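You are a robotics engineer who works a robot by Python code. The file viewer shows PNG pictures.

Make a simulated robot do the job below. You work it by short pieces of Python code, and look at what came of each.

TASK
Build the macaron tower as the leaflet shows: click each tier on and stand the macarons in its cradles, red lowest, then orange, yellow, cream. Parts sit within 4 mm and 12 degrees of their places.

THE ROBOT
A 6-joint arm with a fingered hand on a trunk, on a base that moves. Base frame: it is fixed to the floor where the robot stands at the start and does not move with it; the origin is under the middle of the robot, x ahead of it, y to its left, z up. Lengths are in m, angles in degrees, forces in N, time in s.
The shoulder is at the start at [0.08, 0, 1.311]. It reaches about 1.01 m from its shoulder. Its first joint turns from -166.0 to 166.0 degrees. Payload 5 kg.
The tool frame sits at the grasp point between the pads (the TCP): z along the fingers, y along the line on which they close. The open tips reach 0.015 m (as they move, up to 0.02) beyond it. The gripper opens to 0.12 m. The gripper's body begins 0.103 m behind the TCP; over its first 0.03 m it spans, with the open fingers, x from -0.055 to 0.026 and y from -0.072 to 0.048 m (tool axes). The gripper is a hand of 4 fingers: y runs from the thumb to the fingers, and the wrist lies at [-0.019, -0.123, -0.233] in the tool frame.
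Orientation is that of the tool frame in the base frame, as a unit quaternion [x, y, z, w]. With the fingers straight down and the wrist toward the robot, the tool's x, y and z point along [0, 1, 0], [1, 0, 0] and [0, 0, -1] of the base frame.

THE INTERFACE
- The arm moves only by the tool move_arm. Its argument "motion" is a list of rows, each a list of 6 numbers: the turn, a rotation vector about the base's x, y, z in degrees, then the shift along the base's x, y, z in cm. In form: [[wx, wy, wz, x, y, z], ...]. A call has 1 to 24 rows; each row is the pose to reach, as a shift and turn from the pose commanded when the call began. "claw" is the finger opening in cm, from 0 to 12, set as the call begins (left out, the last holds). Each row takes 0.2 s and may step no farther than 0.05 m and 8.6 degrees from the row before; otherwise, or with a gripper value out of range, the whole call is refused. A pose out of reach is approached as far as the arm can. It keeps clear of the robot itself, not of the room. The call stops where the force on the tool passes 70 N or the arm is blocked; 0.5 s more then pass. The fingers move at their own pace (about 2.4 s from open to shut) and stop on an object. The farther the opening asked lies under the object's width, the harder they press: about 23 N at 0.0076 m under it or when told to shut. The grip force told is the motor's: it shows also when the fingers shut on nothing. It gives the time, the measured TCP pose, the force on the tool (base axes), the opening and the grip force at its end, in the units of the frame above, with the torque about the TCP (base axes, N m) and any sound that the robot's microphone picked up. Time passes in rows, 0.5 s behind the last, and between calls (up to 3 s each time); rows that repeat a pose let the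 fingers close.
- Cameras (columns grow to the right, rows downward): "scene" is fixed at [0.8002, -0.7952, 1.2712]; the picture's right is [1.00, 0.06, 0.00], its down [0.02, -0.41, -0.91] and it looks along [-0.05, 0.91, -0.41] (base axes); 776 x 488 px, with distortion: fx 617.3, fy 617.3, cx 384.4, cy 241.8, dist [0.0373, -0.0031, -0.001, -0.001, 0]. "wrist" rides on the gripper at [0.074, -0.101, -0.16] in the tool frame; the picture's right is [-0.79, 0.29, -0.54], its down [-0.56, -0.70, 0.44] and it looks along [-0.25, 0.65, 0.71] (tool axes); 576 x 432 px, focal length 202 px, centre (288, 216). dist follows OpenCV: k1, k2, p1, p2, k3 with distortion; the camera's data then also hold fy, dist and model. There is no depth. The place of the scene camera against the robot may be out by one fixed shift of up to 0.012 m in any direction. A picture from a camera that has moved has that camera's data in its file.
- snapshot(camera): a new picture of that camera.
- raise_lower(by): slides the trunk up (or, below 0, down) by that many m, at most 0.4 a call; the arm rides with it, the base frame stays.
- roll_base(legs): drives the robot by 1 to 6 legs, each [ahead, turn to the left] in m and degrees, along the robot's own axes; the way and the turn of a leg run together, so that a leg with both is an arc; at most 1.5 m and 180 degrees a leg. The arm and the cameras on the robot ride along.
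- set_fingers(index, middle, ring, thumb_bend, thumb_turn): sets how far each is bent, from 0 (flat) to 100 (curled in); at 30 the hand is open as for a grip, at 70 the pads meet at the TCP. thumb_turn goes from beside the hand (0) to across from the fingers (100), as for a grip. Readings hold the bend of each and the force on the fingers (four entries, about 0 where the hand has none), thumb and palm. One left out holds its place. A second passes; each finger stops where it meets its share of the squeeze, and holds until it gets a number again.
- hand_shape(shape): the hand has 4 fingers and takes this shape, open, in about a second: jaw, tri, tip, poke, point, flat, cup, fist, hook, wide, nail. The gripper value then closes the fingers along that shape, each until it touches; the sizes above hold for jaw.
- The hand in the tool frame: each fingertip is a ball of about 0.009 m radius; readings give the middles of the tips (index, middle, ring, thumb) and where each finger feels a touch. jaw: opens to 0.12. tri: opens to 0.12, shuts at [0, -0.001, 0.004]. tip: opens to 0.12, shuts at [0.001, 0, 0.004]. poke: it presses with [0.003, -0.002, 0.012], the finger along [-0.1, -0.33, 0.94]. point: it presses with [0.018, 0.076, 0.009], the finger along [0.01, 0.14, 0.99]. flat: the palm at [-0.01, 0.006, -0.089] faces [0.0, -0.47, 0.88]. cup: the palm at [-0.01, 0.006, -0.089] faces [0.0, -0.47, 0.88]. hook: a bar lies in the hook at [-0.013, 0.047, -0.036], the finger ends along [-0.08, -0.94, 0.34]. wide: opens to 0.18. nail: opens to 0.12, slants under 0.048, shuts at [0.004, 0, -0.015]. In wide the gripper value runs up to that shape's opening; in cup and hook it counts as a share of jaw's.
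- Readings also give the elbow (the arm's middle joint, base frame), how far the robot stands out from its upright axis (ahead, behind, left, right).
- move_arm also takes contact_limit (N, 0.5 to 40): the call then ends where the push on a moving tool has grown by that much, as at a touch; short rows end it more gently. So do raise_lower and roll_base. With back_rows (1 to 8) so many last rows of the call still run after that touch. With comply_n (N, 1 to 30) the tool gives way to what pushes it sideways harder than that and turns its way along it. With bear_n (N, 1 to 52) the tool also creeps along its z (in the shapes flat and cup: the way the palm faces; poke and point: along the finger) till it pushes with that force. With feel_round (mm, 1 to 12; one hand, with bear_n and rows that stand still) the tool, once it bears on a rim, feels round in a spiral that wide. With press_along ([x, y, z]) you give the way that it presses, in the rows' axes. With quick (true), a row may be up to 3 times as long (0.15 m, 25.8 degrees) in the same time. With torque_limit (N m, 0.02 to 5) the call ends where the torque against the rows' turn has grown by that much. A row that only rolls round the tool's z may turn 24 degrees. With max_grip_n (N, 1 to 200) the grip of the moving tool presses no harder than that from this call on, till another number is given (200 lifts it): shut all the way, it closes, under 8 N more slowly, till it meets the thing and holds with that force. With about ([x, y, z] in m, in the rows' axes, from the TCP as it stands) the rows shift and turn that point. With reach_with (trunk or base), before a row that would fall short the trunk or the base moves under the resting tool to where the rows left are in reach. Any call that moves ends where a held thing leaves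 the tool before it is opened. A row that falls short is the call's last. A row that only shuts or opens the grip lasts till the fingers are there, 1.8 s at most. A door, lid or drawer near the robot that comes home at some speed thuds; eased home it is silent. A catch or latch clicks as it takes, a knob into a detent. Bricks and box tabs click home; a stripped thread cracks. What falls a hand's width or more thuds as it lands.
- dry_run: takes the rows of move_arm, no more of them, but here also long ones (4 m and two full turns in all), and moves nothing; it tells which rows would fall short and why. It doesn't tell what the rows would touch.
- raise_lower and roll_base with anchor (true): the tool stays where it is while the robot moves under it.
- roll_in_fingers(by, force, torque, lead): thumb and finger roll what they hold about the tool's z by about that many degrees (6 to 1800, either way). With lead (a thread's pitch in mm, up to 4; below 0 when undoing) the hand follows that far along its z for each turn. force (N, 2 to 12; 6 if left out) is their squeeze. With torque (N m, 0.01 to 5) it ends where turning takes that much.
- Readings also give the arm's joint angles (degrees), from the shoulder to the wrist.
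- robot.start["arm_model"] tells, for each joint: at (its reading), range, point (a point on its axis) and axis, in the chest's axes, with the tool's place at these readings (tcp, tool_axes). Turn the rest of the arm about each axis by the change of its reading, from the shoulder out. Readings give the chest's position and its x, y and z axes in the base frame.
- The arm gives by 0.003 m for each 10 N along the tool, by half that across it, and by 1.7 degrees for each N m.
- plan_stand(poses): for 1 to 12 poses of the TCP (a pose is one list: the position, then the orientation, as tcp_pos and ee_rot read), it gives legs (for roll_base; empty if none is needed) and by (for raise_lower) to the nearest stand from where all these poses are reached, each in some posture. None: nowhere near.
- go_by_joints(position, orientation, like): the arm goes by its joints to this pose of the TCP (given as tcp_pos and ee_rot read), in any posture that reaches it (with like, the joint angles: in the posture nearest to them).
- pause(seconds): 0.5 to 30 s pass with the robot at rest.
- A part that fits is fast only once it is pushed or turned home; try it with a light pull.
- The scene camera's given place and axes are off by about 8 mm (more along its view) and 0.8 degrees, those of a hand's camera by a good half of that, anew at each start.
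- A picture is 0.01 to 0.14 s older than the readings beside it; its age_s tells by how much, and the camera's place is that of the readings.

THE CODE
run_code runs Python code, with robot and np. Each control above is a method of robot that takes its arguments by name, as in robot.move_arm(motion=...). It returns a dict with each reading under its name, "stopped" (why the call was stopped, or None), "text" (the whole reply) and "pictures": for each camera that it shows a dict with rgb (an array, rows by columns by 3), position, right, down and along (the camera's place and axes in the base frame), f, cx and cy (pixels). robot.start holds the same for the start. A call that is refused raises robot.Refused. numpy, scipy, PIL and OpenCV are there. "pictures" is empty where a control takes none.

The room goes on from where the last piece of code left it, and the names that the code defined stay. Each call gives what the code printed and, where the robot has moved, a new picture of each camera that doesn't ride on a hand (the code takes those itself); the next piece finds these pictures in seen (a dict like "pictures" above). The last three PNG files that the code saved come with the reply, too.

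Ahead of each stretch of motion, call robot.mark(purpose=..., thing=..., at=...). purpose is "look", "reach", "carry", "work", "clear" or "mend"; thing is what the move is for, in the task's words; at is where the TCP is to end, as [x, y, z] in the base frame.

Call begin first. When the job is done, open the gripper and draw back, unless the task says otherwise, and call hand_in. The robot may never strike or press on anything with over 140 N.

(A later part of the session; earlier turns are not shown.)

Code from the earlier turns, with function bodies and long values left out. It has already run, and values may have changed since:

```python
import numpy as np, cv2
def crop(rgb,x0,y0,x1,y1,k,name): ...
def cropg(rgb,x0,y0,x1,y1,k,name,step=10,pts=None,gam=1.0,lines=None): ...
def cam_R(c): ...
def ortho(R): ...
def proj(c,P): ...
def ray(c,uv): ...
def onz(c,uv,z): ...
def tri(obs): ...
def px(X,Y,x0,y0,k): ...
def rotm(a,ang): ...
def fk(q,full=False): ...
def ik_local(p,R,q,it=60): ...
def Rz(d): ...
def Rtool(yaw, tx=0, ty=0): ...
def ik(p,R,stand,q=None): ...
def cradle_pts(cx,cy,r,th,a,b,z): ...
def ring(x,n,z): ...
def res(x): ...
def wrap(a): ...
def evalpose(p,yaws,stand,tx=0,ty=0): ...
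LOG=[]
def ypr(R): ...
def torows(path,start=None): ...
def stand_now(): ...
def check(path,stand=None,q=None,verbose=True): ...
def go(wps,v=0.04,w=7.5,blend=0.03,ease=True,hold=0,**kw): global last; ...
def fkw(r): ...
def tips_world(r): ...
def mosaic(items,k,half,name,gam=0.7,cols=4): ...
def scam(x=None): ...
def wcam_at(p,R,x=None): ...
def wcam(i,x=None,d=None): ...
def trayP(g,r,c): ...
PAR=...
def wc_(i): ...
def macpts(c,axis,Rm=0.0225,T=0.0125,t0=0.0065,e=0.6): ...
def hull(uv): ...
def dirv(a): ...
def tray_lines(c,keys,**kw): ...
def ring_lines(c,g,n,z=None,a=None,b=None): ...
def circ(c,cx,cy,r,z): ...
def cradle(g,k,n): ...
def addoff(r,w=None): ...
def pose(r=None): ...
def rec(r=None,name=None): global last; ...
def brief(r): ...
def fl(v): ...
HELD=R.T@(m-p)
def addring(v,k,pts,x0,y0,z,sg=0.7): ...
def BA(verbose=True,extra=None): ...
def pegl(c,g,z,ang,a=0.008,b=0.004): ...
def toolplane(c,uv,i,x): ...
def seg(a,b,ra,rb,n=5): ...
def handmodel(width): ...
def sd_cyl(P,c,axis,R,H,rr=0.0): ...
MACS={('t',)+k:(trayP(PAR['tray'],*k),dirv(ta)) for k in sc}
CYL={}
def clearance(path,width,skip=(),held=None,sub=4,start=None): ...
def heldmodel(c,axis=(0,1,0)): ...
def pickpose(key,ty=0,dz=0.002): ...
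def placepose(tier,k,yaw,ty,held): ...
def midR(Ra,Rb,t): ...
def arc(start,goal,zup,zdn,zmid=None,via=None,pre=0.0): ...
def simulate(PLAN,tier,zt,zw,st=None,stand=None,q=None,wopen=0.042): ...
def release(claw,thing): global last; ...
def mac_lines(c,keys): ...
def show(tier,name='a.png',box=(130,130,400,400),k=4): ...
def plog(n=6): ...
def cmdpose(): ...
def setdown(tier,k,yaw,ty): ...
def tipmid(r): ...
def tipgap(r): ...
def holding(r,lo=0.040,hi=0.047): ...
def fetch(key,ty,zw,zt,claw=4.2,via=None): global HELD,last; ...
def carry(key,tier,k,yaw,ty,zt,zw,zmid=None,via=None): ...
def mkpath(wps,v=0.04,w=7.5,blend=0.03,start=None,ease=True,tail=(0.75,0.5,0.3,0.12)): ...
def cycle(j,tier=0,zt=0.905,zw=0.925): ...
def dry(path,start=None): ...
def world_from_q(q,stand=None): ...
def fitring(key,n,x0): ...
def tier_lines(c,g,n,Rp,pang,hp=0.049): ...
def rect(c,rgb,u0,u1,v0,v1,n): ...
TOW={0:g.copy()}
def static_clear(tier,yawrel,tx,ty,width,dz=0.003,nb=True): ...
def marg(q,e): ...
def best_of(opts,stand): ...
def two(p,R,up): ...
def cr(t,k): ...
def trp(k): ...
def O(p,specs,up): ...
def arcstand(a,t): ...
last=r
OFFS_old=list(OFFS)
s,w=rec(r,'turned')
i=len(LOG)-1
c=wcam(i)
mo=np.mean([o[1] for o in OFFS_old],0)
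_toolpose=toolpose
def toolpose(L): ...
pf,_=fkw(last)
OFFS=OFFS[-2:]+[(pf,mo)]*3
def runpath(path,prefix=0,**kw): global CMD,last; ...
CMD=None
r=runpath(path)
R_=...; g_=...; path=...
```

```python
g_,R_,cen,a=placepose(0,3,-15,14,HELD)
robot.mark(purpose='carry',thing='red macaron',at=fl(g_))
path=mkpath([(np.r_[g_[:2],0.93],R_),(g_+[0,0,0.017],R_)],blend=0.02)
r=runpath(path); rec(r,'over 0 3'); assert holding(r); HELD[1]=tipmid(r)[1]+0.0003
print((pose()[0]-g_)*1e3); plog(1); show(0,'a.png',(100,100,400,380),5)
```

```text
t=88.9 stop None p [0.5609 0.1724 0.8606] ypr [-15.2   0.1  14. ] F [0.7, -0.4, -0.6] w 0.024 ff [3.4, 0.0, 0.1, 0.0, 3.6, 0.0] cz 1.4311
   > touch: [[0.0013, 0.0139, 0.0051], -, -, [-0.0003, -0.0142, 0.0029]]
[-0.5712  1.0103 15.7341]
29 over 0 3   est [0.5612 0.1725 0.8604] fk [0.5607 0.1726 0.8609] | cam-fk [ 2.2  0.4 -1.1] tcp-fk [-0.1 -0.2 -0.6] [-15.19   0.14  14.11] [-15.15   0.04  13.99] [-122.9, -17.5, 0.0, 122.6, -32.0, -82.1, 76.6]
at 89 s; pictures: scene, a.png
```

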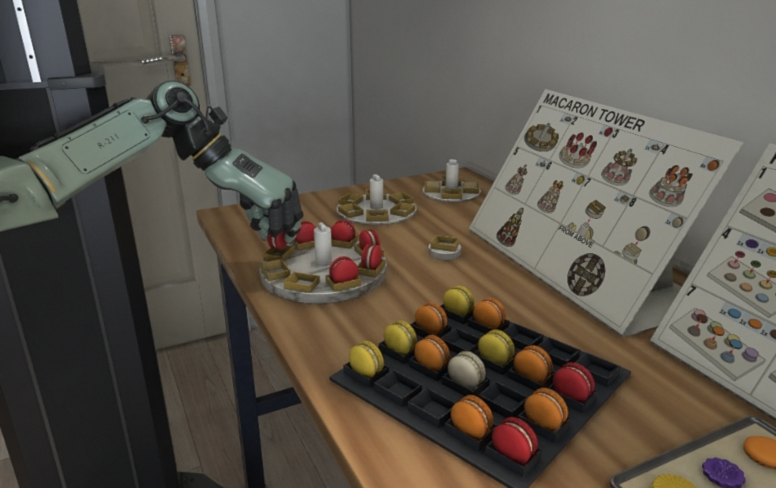

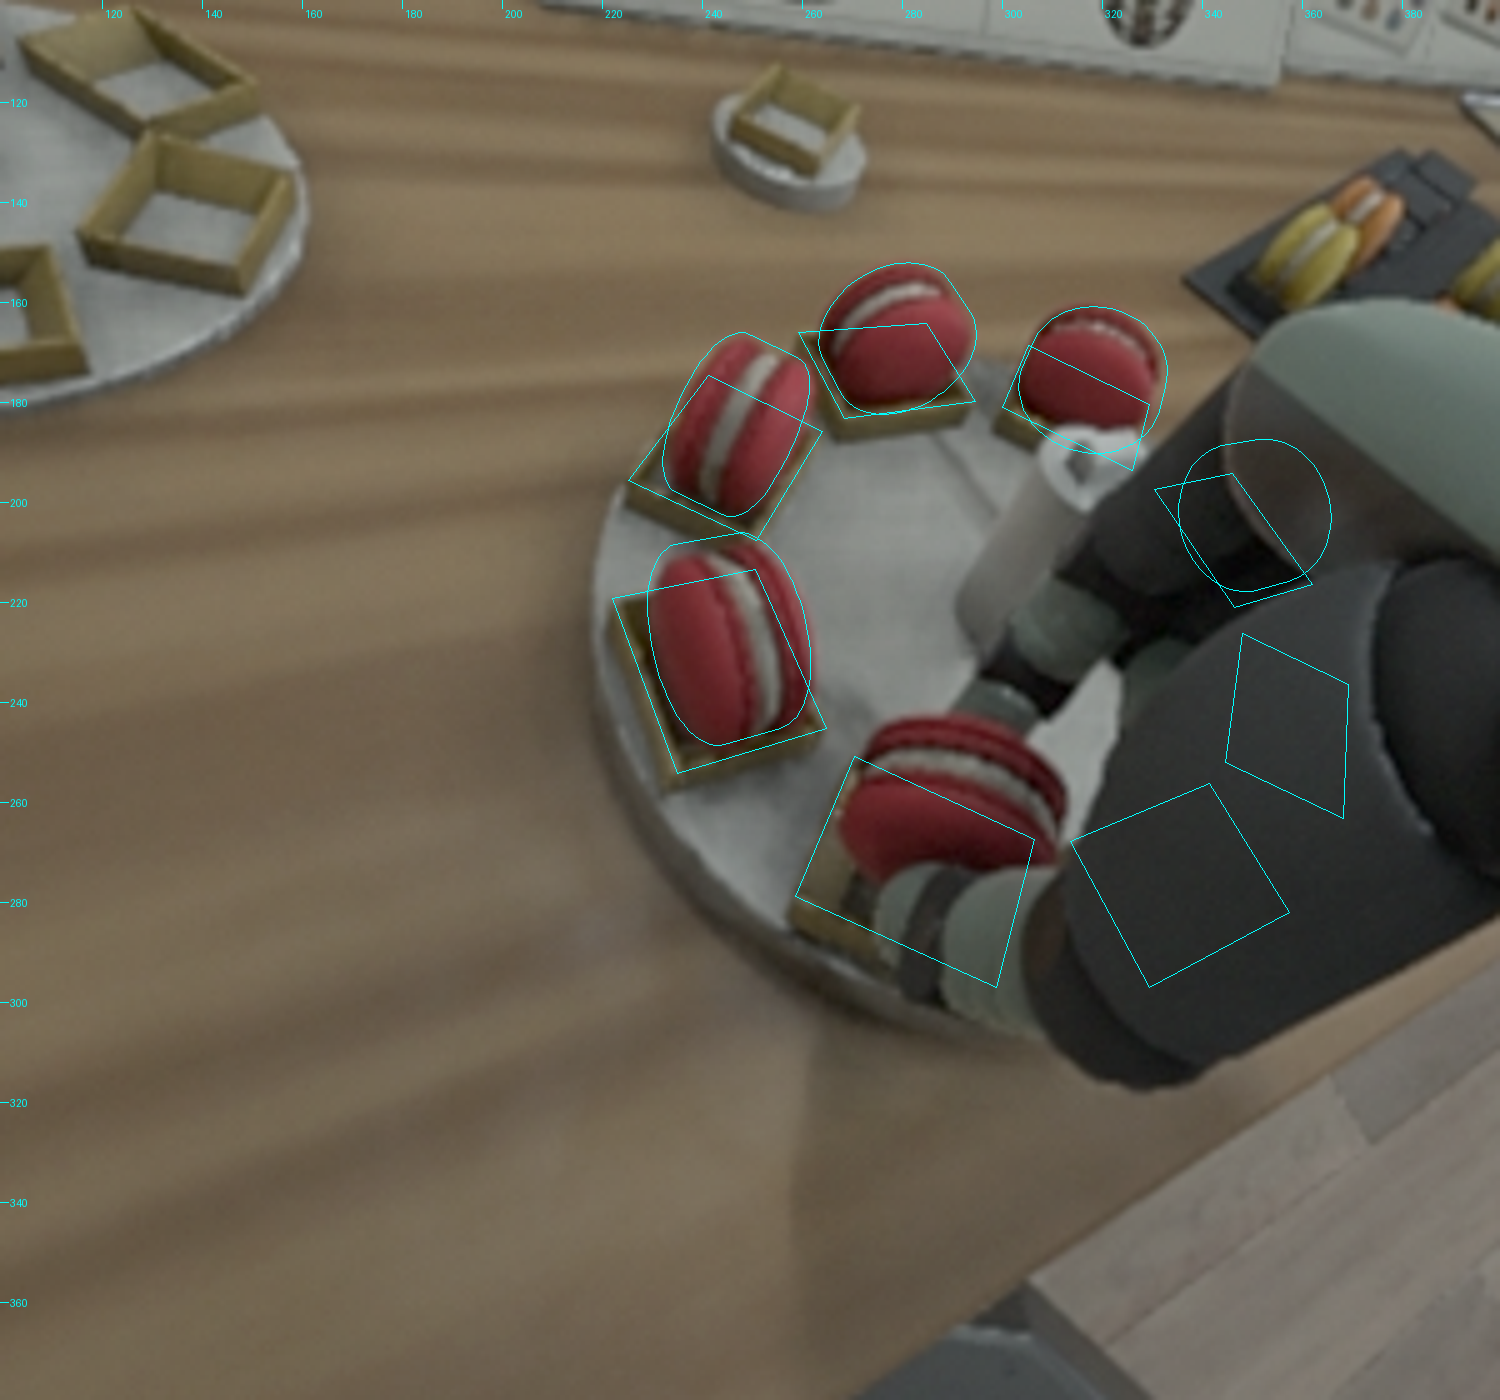

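```python
OFFS=OFFS[:2]+OFFS[4:]
def setdown(tier,k,yaw,ty):
    g,R,cen,a=placepose(tier,k,yaw,ty,HELD); assert np.linalg.norm((pose()[0]-g)[:2])<0.006
    r=runpath([(g+[0,0,0.009],R),(g+[0,0,0.002],R),(g-[0,0,0.0035],R)],contact_limit=2.5)
    rec(r,'set %d %d'%(tier,k)); p,_=pose(); print('set err mm',(p-g)*1e3); MACS[('c',tier,k)]=(cen,dirv(a)); return (p-g)
e=setdown(0,3,-15,14); assert abs(e[2])<0.003
PLAN=[((2,4),-18,4,30,0,{}),((0,4),-5,5,75,-8,{})]
simulate(PLAN,0,0.905,0.925)
e=cycle(0); show(0,'a.png',(100,100,400,380),4)
```

```text
t=90.5 stop stopped in row 3: the force on the tool changed by as much as was asked; the commanded pose now lies on the row's line, as far along as the tool got p [0.5616 0.1714 0.844 ] ypr [-15.2   0.2  14.1] F [-0.1, 0.2, 0.7] w 0.0241 ff [3.9, 0.1, 0.0, 0.0, 3.8, 0.1] cz 1.431
   > touch: [[0.002, 0.0142, 0.0054], -, -, [-0.0001, -0.0143, 0.0032]]
   > stopped in row 3: the force on the tool changed by as much as was asked; the commanded pose now lies on the row's line, as far along as the tool got
set err mm [ 0.0089  0.0958 -0.7292]
(2, 4) reach rows 20 marg 15.0 err 0.0001 ez 1.02 [(('t', 1, 4), 5.3), (('c', 0, 3), 7.1), (('t', 2, 4), 7.2)]
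   -> 4 rows 19 marg 11.2 err 0.0000 ez 1.02 [(('t', 2, 3), 9.8), (('t', 1, 4), 12.1), (('c', 0, 3), 17.8)]
(0, 4) reach rows 19 marg 10.3 err 0.0001 ez 1.02 [(('t', 1, 4), 6.1), (('t', 0, 4), 7.2), (('c', 0, 4), 7.2)]
   -> 5 rows 18 marg 14.8 err 0.0000 ez 1.02 [(('t', 0, 3), 9.3), (('t', 1, 4), 12.3), (('c', 0, 4), 17.9)]
released: w 0.0421 [0.0, 0.0, 0.0, 0.0, 0.0, 0.1] None
t=96.7 stop None p [ 0.9916 -0.1756  0.8351] ypr [ 50.7  -0.1 -18. ] F [0.1, 0.0, -0.8] w 0.0421 ff [0.1, 0.0, 0.0, 0.0, 0.0, 0.0] cz 1.4311
pick err (tool) mm [-0.8752 -0.2166 -0.4475]
t=98.2 stop None p [ 0.9907 -0.1751  0.8334] ypr [ 50.7  -0.1 -18. ] F [0.07, 0.11, -0.06] w 0.0225 ff [4.5, 0.1, 0.0, 0.0, 4.6, 0.0] cz 1.431
   > touch: [[0.0012, 0.0131, 0.0047], -, -, [-0.0005, -0.0147, 0.0027]]
gap 0.041828817817385185
held [ 0.5658 -2.1     5.7807]
t=102.3 stop None p [0.5733 0.1084 0.8631] ypr [29.7 -0.2  0.1] F [-0.3, 0.6, -0.7] w 0.0216 ff [4.3, 0.0, 0.0, 0.1, 4.3, 0.0] cz 1.4311
   > touch: [[0.0021, 0.0125, 0.0046], -, -, [0.0006, -0.0147, 0.0035]]
over err mm [ 1.1531 -0.2652 16.5033]
t=103.8 stop stopped in row 3: the force on the tool changed by as much as was asked; the commanded pose now lies on the row's line, as far along as the tool got p [0.572  0.1088 0.8464] ypr [29.7 -0.3  0.1] F [-0.1, -0.5, 0.9] w 0.0217 ff [4.4, 0.1, 0.0, 0.0, 4.5, 0.0] cz 1.431
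   > touch: [[0.0013, 0.0124, 0.006], -, -, [0.0007, -0.016, 0.0036]]
   > stopped in row 3: the force on the tool changed by as much as was asked; the commanded pose now lies on the row's line, as far along as the tool got
set err mm [-0.2022  0.3438 -0.0691]
at 104 s; pictures: scene, a.png
```

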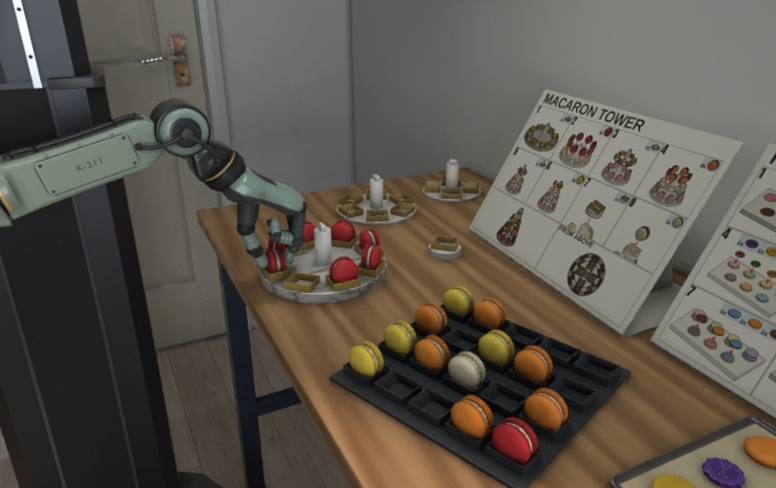

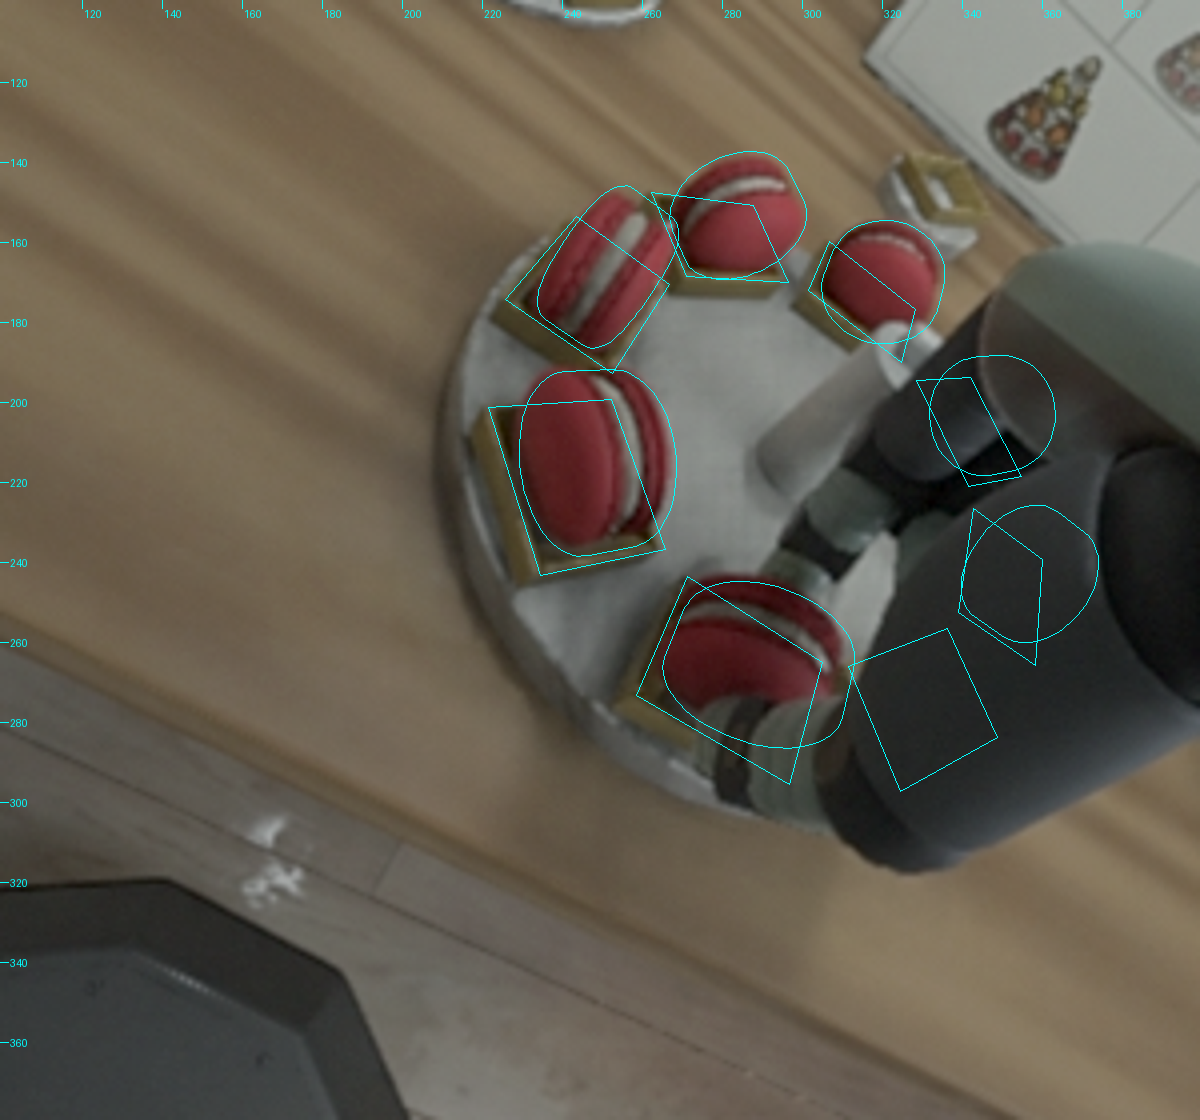

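```python
assert abs(e[2])<0.003
e=cycle(1); show(0,'a.png',(100,100,400,380),4)
cropg(LOG[-1]['s']['rgb'],240,190,410,310,8,'b.png',gam=0.7,lines=mac_lines(scam(),[q for q in MACS if q[0]=='c']))
```

```text
released: w 0.043 [0.1, 0.0, 0.0, 0.1, 0.1, 0.0] None
t=110.0 stop None p [ 0.9087 -0.2778  0.8324] ypr [50.9  0.3 -5.2] F [0.0, 0.5, 0.3] w 0.043 ff [0.1, 0.1, 0.0, 0.0, 0.0, 0.0] cz 1.4311
pick err (tool) mm [0.0427 0.3594 1.7   ]
t=111.3 stop None p [ 0.909  -0.2779  0.8331] ypr [50.9  0.3 -5.2] F [0.18, 0.02, 0.25] w 0.0257 ff [2.9, 0.0, 0.0, 0.0, 2.9, 0.0] cz 1.431
   > touch: [[0.0017, 0.0159, 0.0048], -, -, [0.0, -0.0114, 0.004]]
gap 0.04516569494649673
held [0.3408 1.75   5.0391]
t=115.1 stop None p [0.6205 0.0646 0.8644] ypr [74.7  0.1 -7.8] F [-0.1, 0.5, -0.2] w 0.0247 ff [3.1, 0.1, 0.0, 0.1, 3.1, 0.0] cz 1.4311
   > touch: [[0.0014, 0.0156, 0.0048], -, -, [-0.0005, -0.012, 0.0039]]
over err mm [ 0.0827 -1.8832 18.6706]
t=116.8 stop stopped in row 3: the force on the tool changed by as much as was asked; the commanded pose now lies on the row's line, as far along as the tool got p [0.6218 0.0674 0.8447] ypr [74.7 -0.1 -8.4] F [-0.6, -0.7, -0.4] w 0.0247 ff [3.3, 0.0, 0.1, 0.0, 3.5, 0.0] cz 1.431
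   > touch: [[0.0008, 0.0165, 0.0055], -, -, [-0.0002, -0.0113, 0.0028]]
   > stopped in row 3: the force on the tool changed by as much as was asked; the commanded pose now lies on the row's line, as far along as the tool got
set err mm [ 1.3524  1.4126 -1.1545]
at 117 s; pictures: scene, a.png, b.png
```

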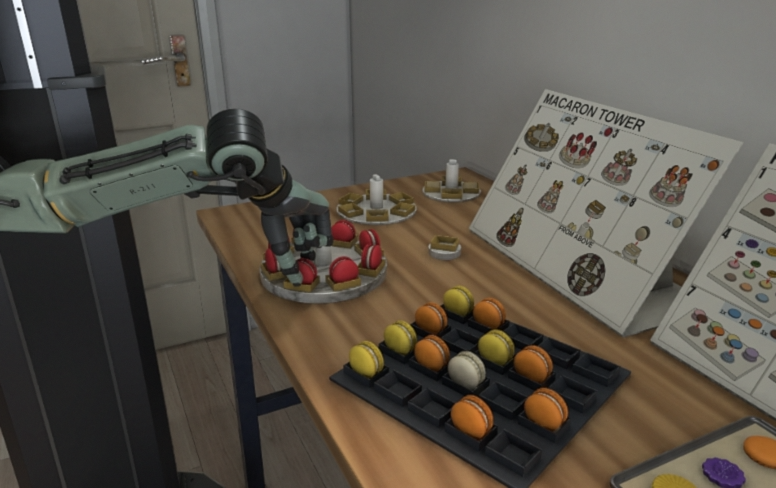

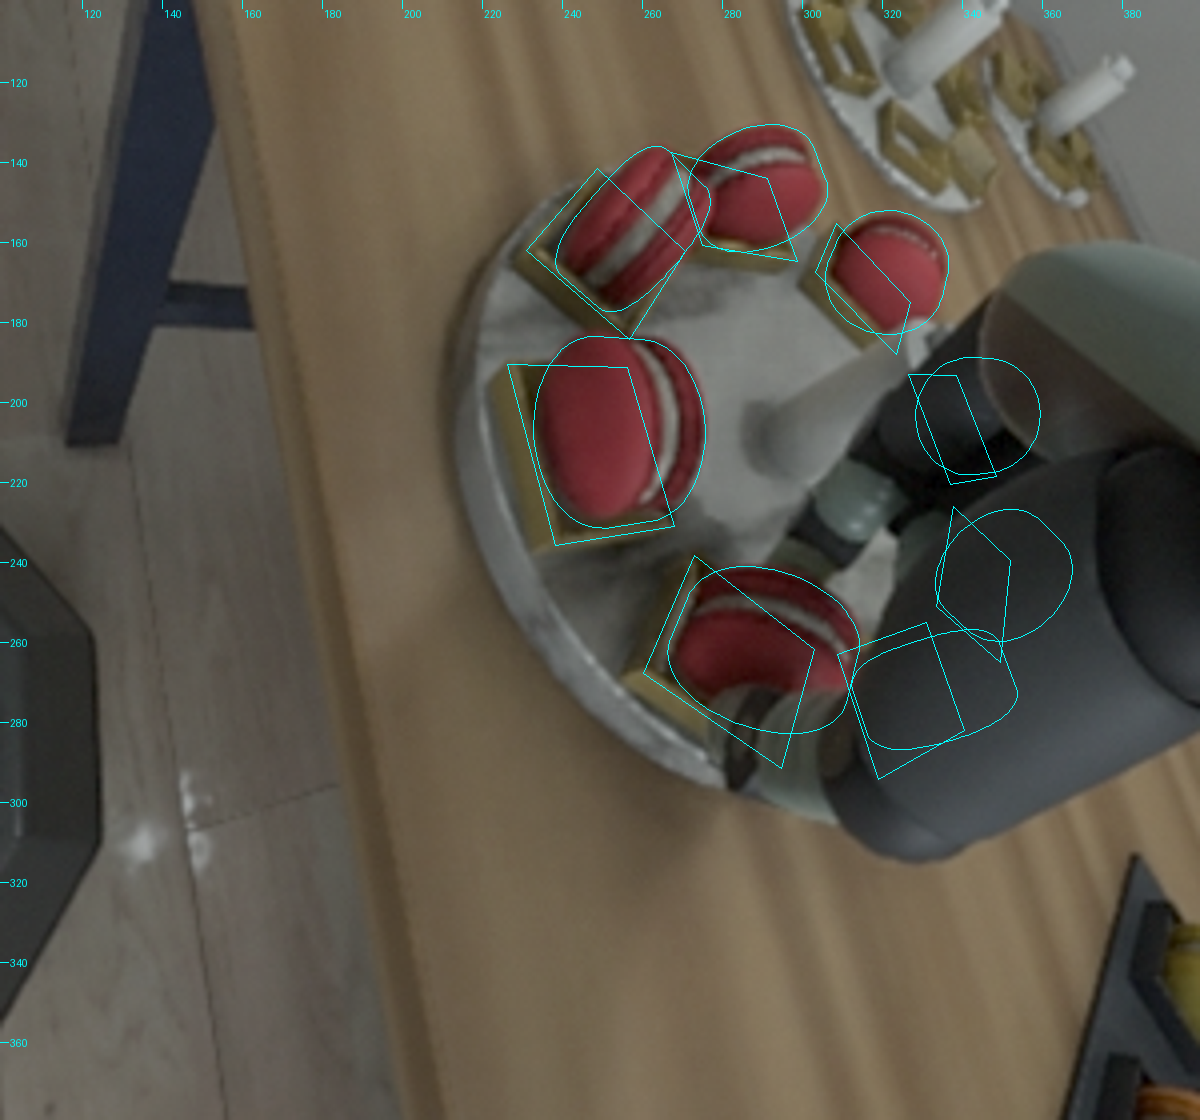

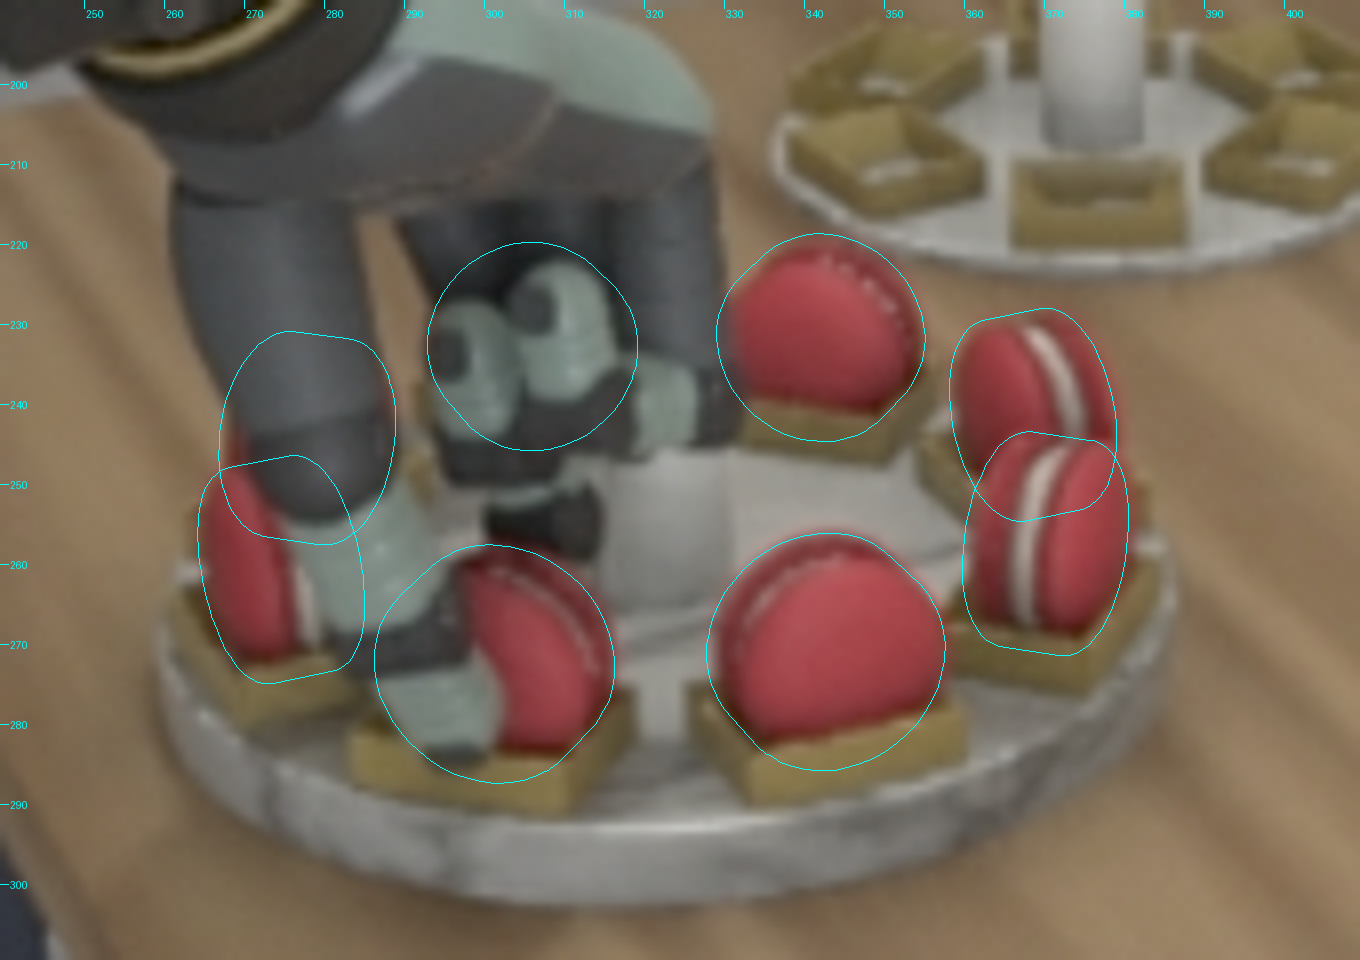

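```python
assert abs(e[2])<0.003
g1=PAR['ring1']; g2=PAR['ring2']
CYL['T2']=(g1[0],g1[1],0.8,g1[6],0.087);CYL['T2p']=(g1[0],g1[1],0.8,0.8755,0.0137);CYL['T3']=(g2[0],g2[1],0.8,g2[6],0.068);CYL['T3p']=(g2[0],g2[1],0.8,0.875,0.0137)
release(4.3,'red macaron')
p,R=pose(); Rg=Rtool(45)
path=mkpath([(np.r_[p[:2],0.935],R),(np.r_[g1[:2],0.935],Rg),(np.r_[g1[:2],0.905],Rg)],blend=[0.035,0.03]); check(path); print(clearance(path,0.043,skip=['pl0']))
robot.mark(purpose='reach',thing='second tier',at=fl(np.r_[g1[:2],0.838]))
r=runpath(path); rec(r,'over T2')
r=robot.hand_shape(shape='tri'); last=r; print(r['text']); s,w=rec(r,'tri'); plog(2)
i=len(LOG)-1;c=wcam(i)
cropg(w['rgb'],130,150,420,420,5,'a.png',gam=0.7,step=20,lines=tier_lines(c,g1,6,0.087,np.degrees(g1[3])))
cropg(s['rgb'],240,190,410,310,8,'b.png',gam=0.7,lines=mac_lines(scam(),[q for q in MACS if q[0]=='c']))
```

```text
released: w 0.0422 [0.0, 0.0, 0.0, 0.0, 0.0, 0.1] None
rows 16 margin 17.7 elbow z 1.022 err 0.0000 max dq 8.2 q [-115.   27.   79.   -4.  -69.    6.]
[(('c', 0, 5), 7.6), ('post0', 21.0), ('T2p', 21.1)]
t=122.0 stop None p [0.7116 0.4486 0.903 ] ypr [45.1  0.2  0.1] F [-0.3, 0.9, -0.1] w 0.0423 ff [0.1, 0.1, 0.1, 0.0, 0.1, 0.1] cz 1.4311
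time_s: 122.9
tcp_pos: [0.7114, 0.4484, 0.9023]
ee_rot: [0.381, 0.924, -0.002, -0.001]
force: [0.0, -0.1, 0.1]
torque: [-0.04, 0.02, -0.06]
gripper_width: 0.1152
gripper_force: 0.0
shape: tri
bend: [31.0, 33.0, 95.0, 26.0, 98.0]
finger forces: [0.0, 0.0, 0.0, 0.0, 0.0, 0.0]
fingertips: [[0.0112, 0.066, 0.005], [-0.0109, 0.065, 0.0048], [-0.0333, -0.0083, -0.0663], [-0.0004, -0.0684, 0.0021]]
joint angles: [-115.3, 26.5, 0.0, 79.0, -3.9, -68.9, 6.5]
elbow: [0.4272, 0.0832, 1.0822]
trunk travel left (down, up): [-0.709, 0.131]
robot x, y, heading: [0.2561, -0.0104, -63.9]
stands out: [0.296, 0.296, 0.704, 0.338]
chest position: [0.2568, -0.0124, 1.4311]
chest axes: [[0.4377, -0.8991, 0.0], [0.8991, 0.4377, -0.0002], [0.0002, 0.0001, 1.0]]
39 over T2    est [0.7117 0.4487 0.9027] fk [0.7109 0.4484 0.904 ] | cam-fk [ 1.4  0.8 -1.3] tcp-fk [ 0.4 -0.  -1.5] [45.15  0.31  0.1 ] [45.    0.22  0.14] [-115.3, 26.5, 0.0, 79.0, -3.9, -68.9, 6.5]
40 tri        est [0.7116 0.4487 0.9028] fk [0.7108 0.4484 0.904 ] | cam-fk [ 1.5  0.8 -1.6] tcp-fk [ 0.6 -0.  -1.7] [45.17  0.25  0.1 ] [45.    0.22  0.14] [-115.3, 26.5, 0.0, 79.0, -3.9, -68.9, 6.5]
at 123 s; pictures: scene, a.png, b.png
```

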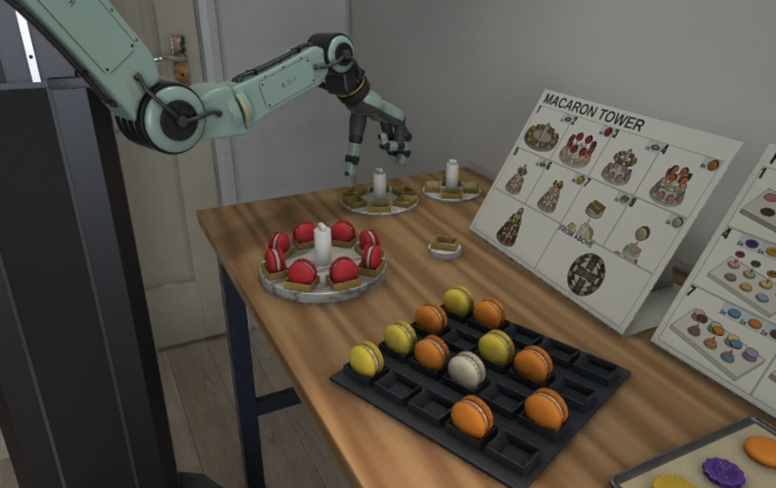

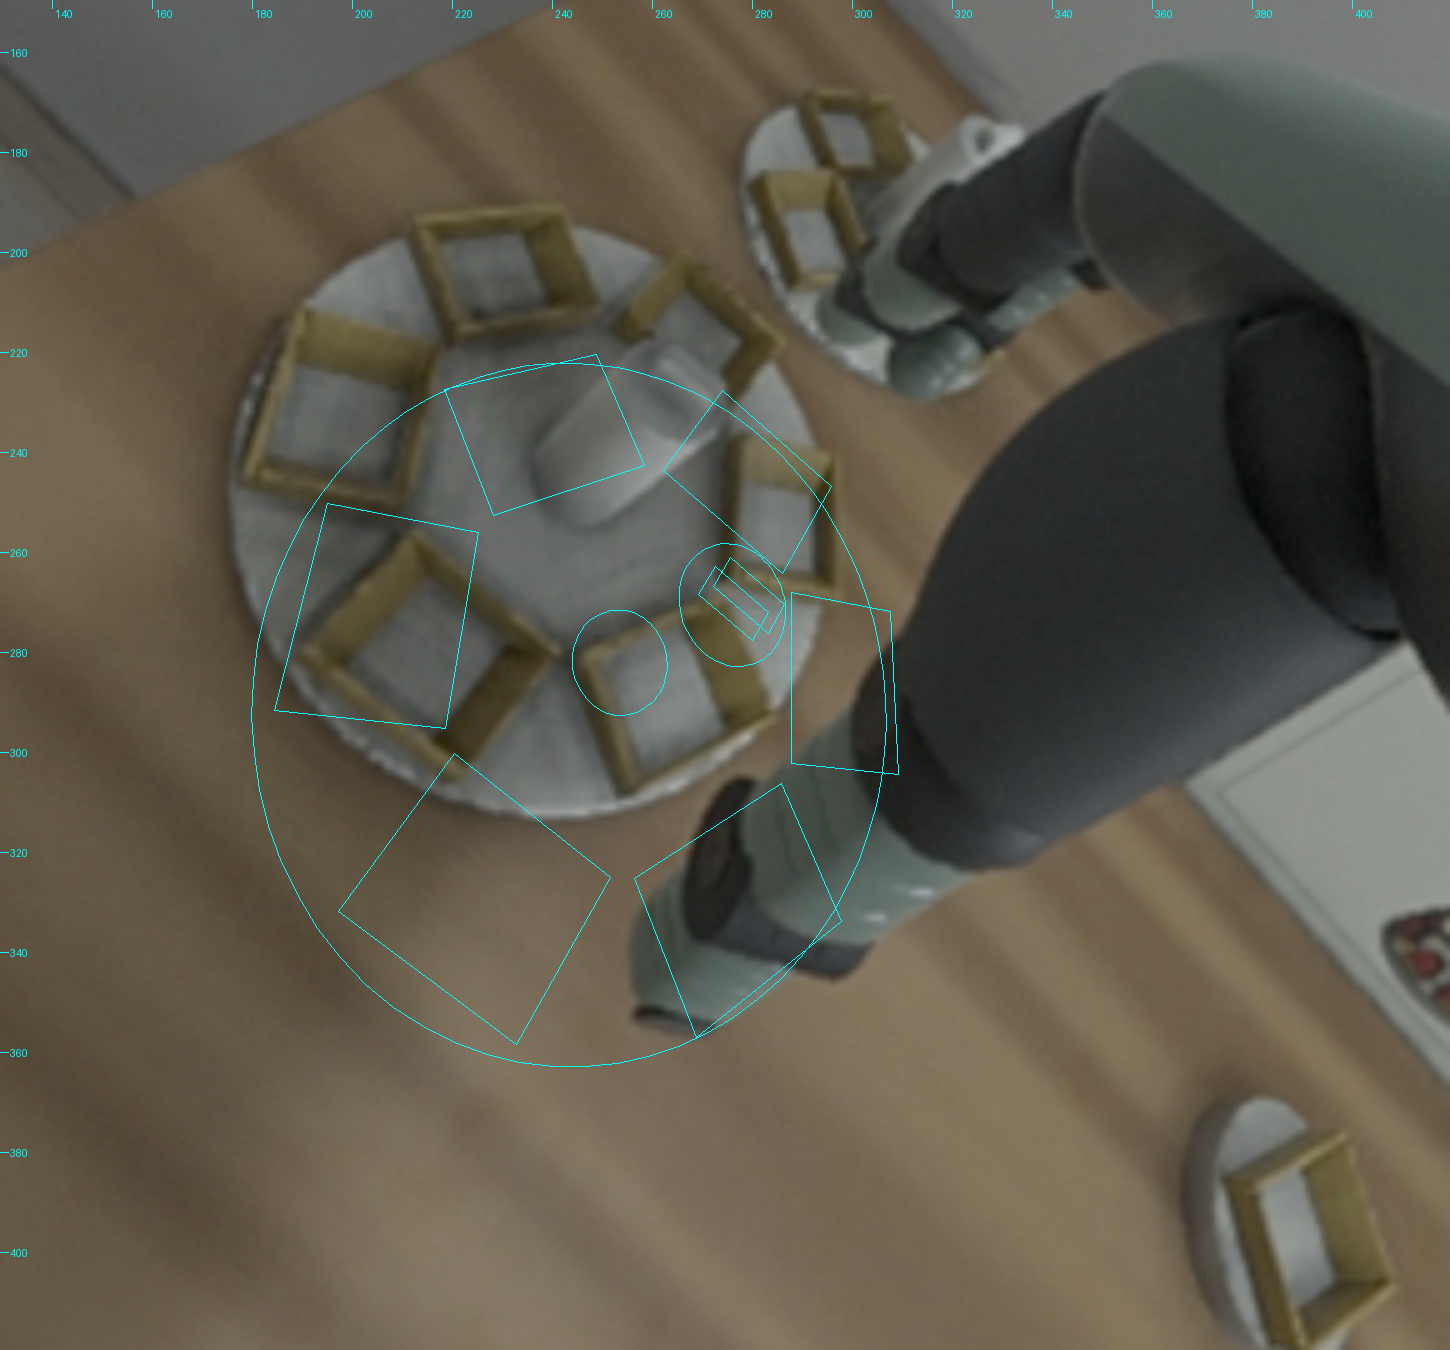

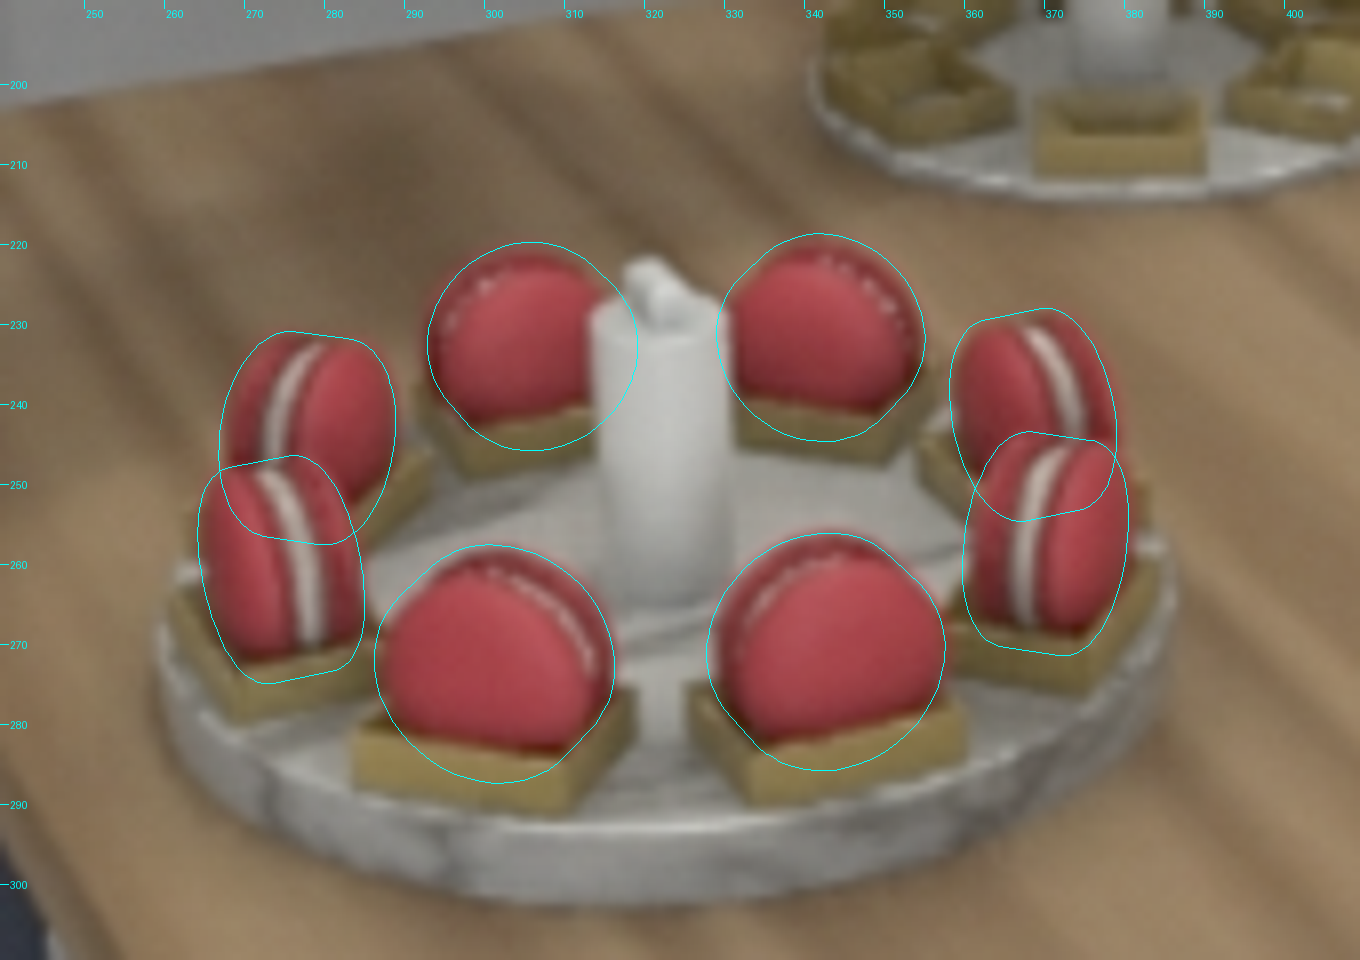

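```python
c=wcam(39); cropg(LOG[39]['w']['rgb'],130,150,420,420,5,'b.png',gam=0.7,step=20,lines=tier_lines(c,g1,6,0.087,np.degrees(g1[3])))
cropg(LOG[40]['w']['rgb'],165,160,335,325,9,'a.png',gam=0.7)
cropg(LOG[40]['s']['rgb'],325,110,495,230,9,'c.png',gam=0.7)
```

```text
at 123 s; pictures: b.png, a.png, c.png
```

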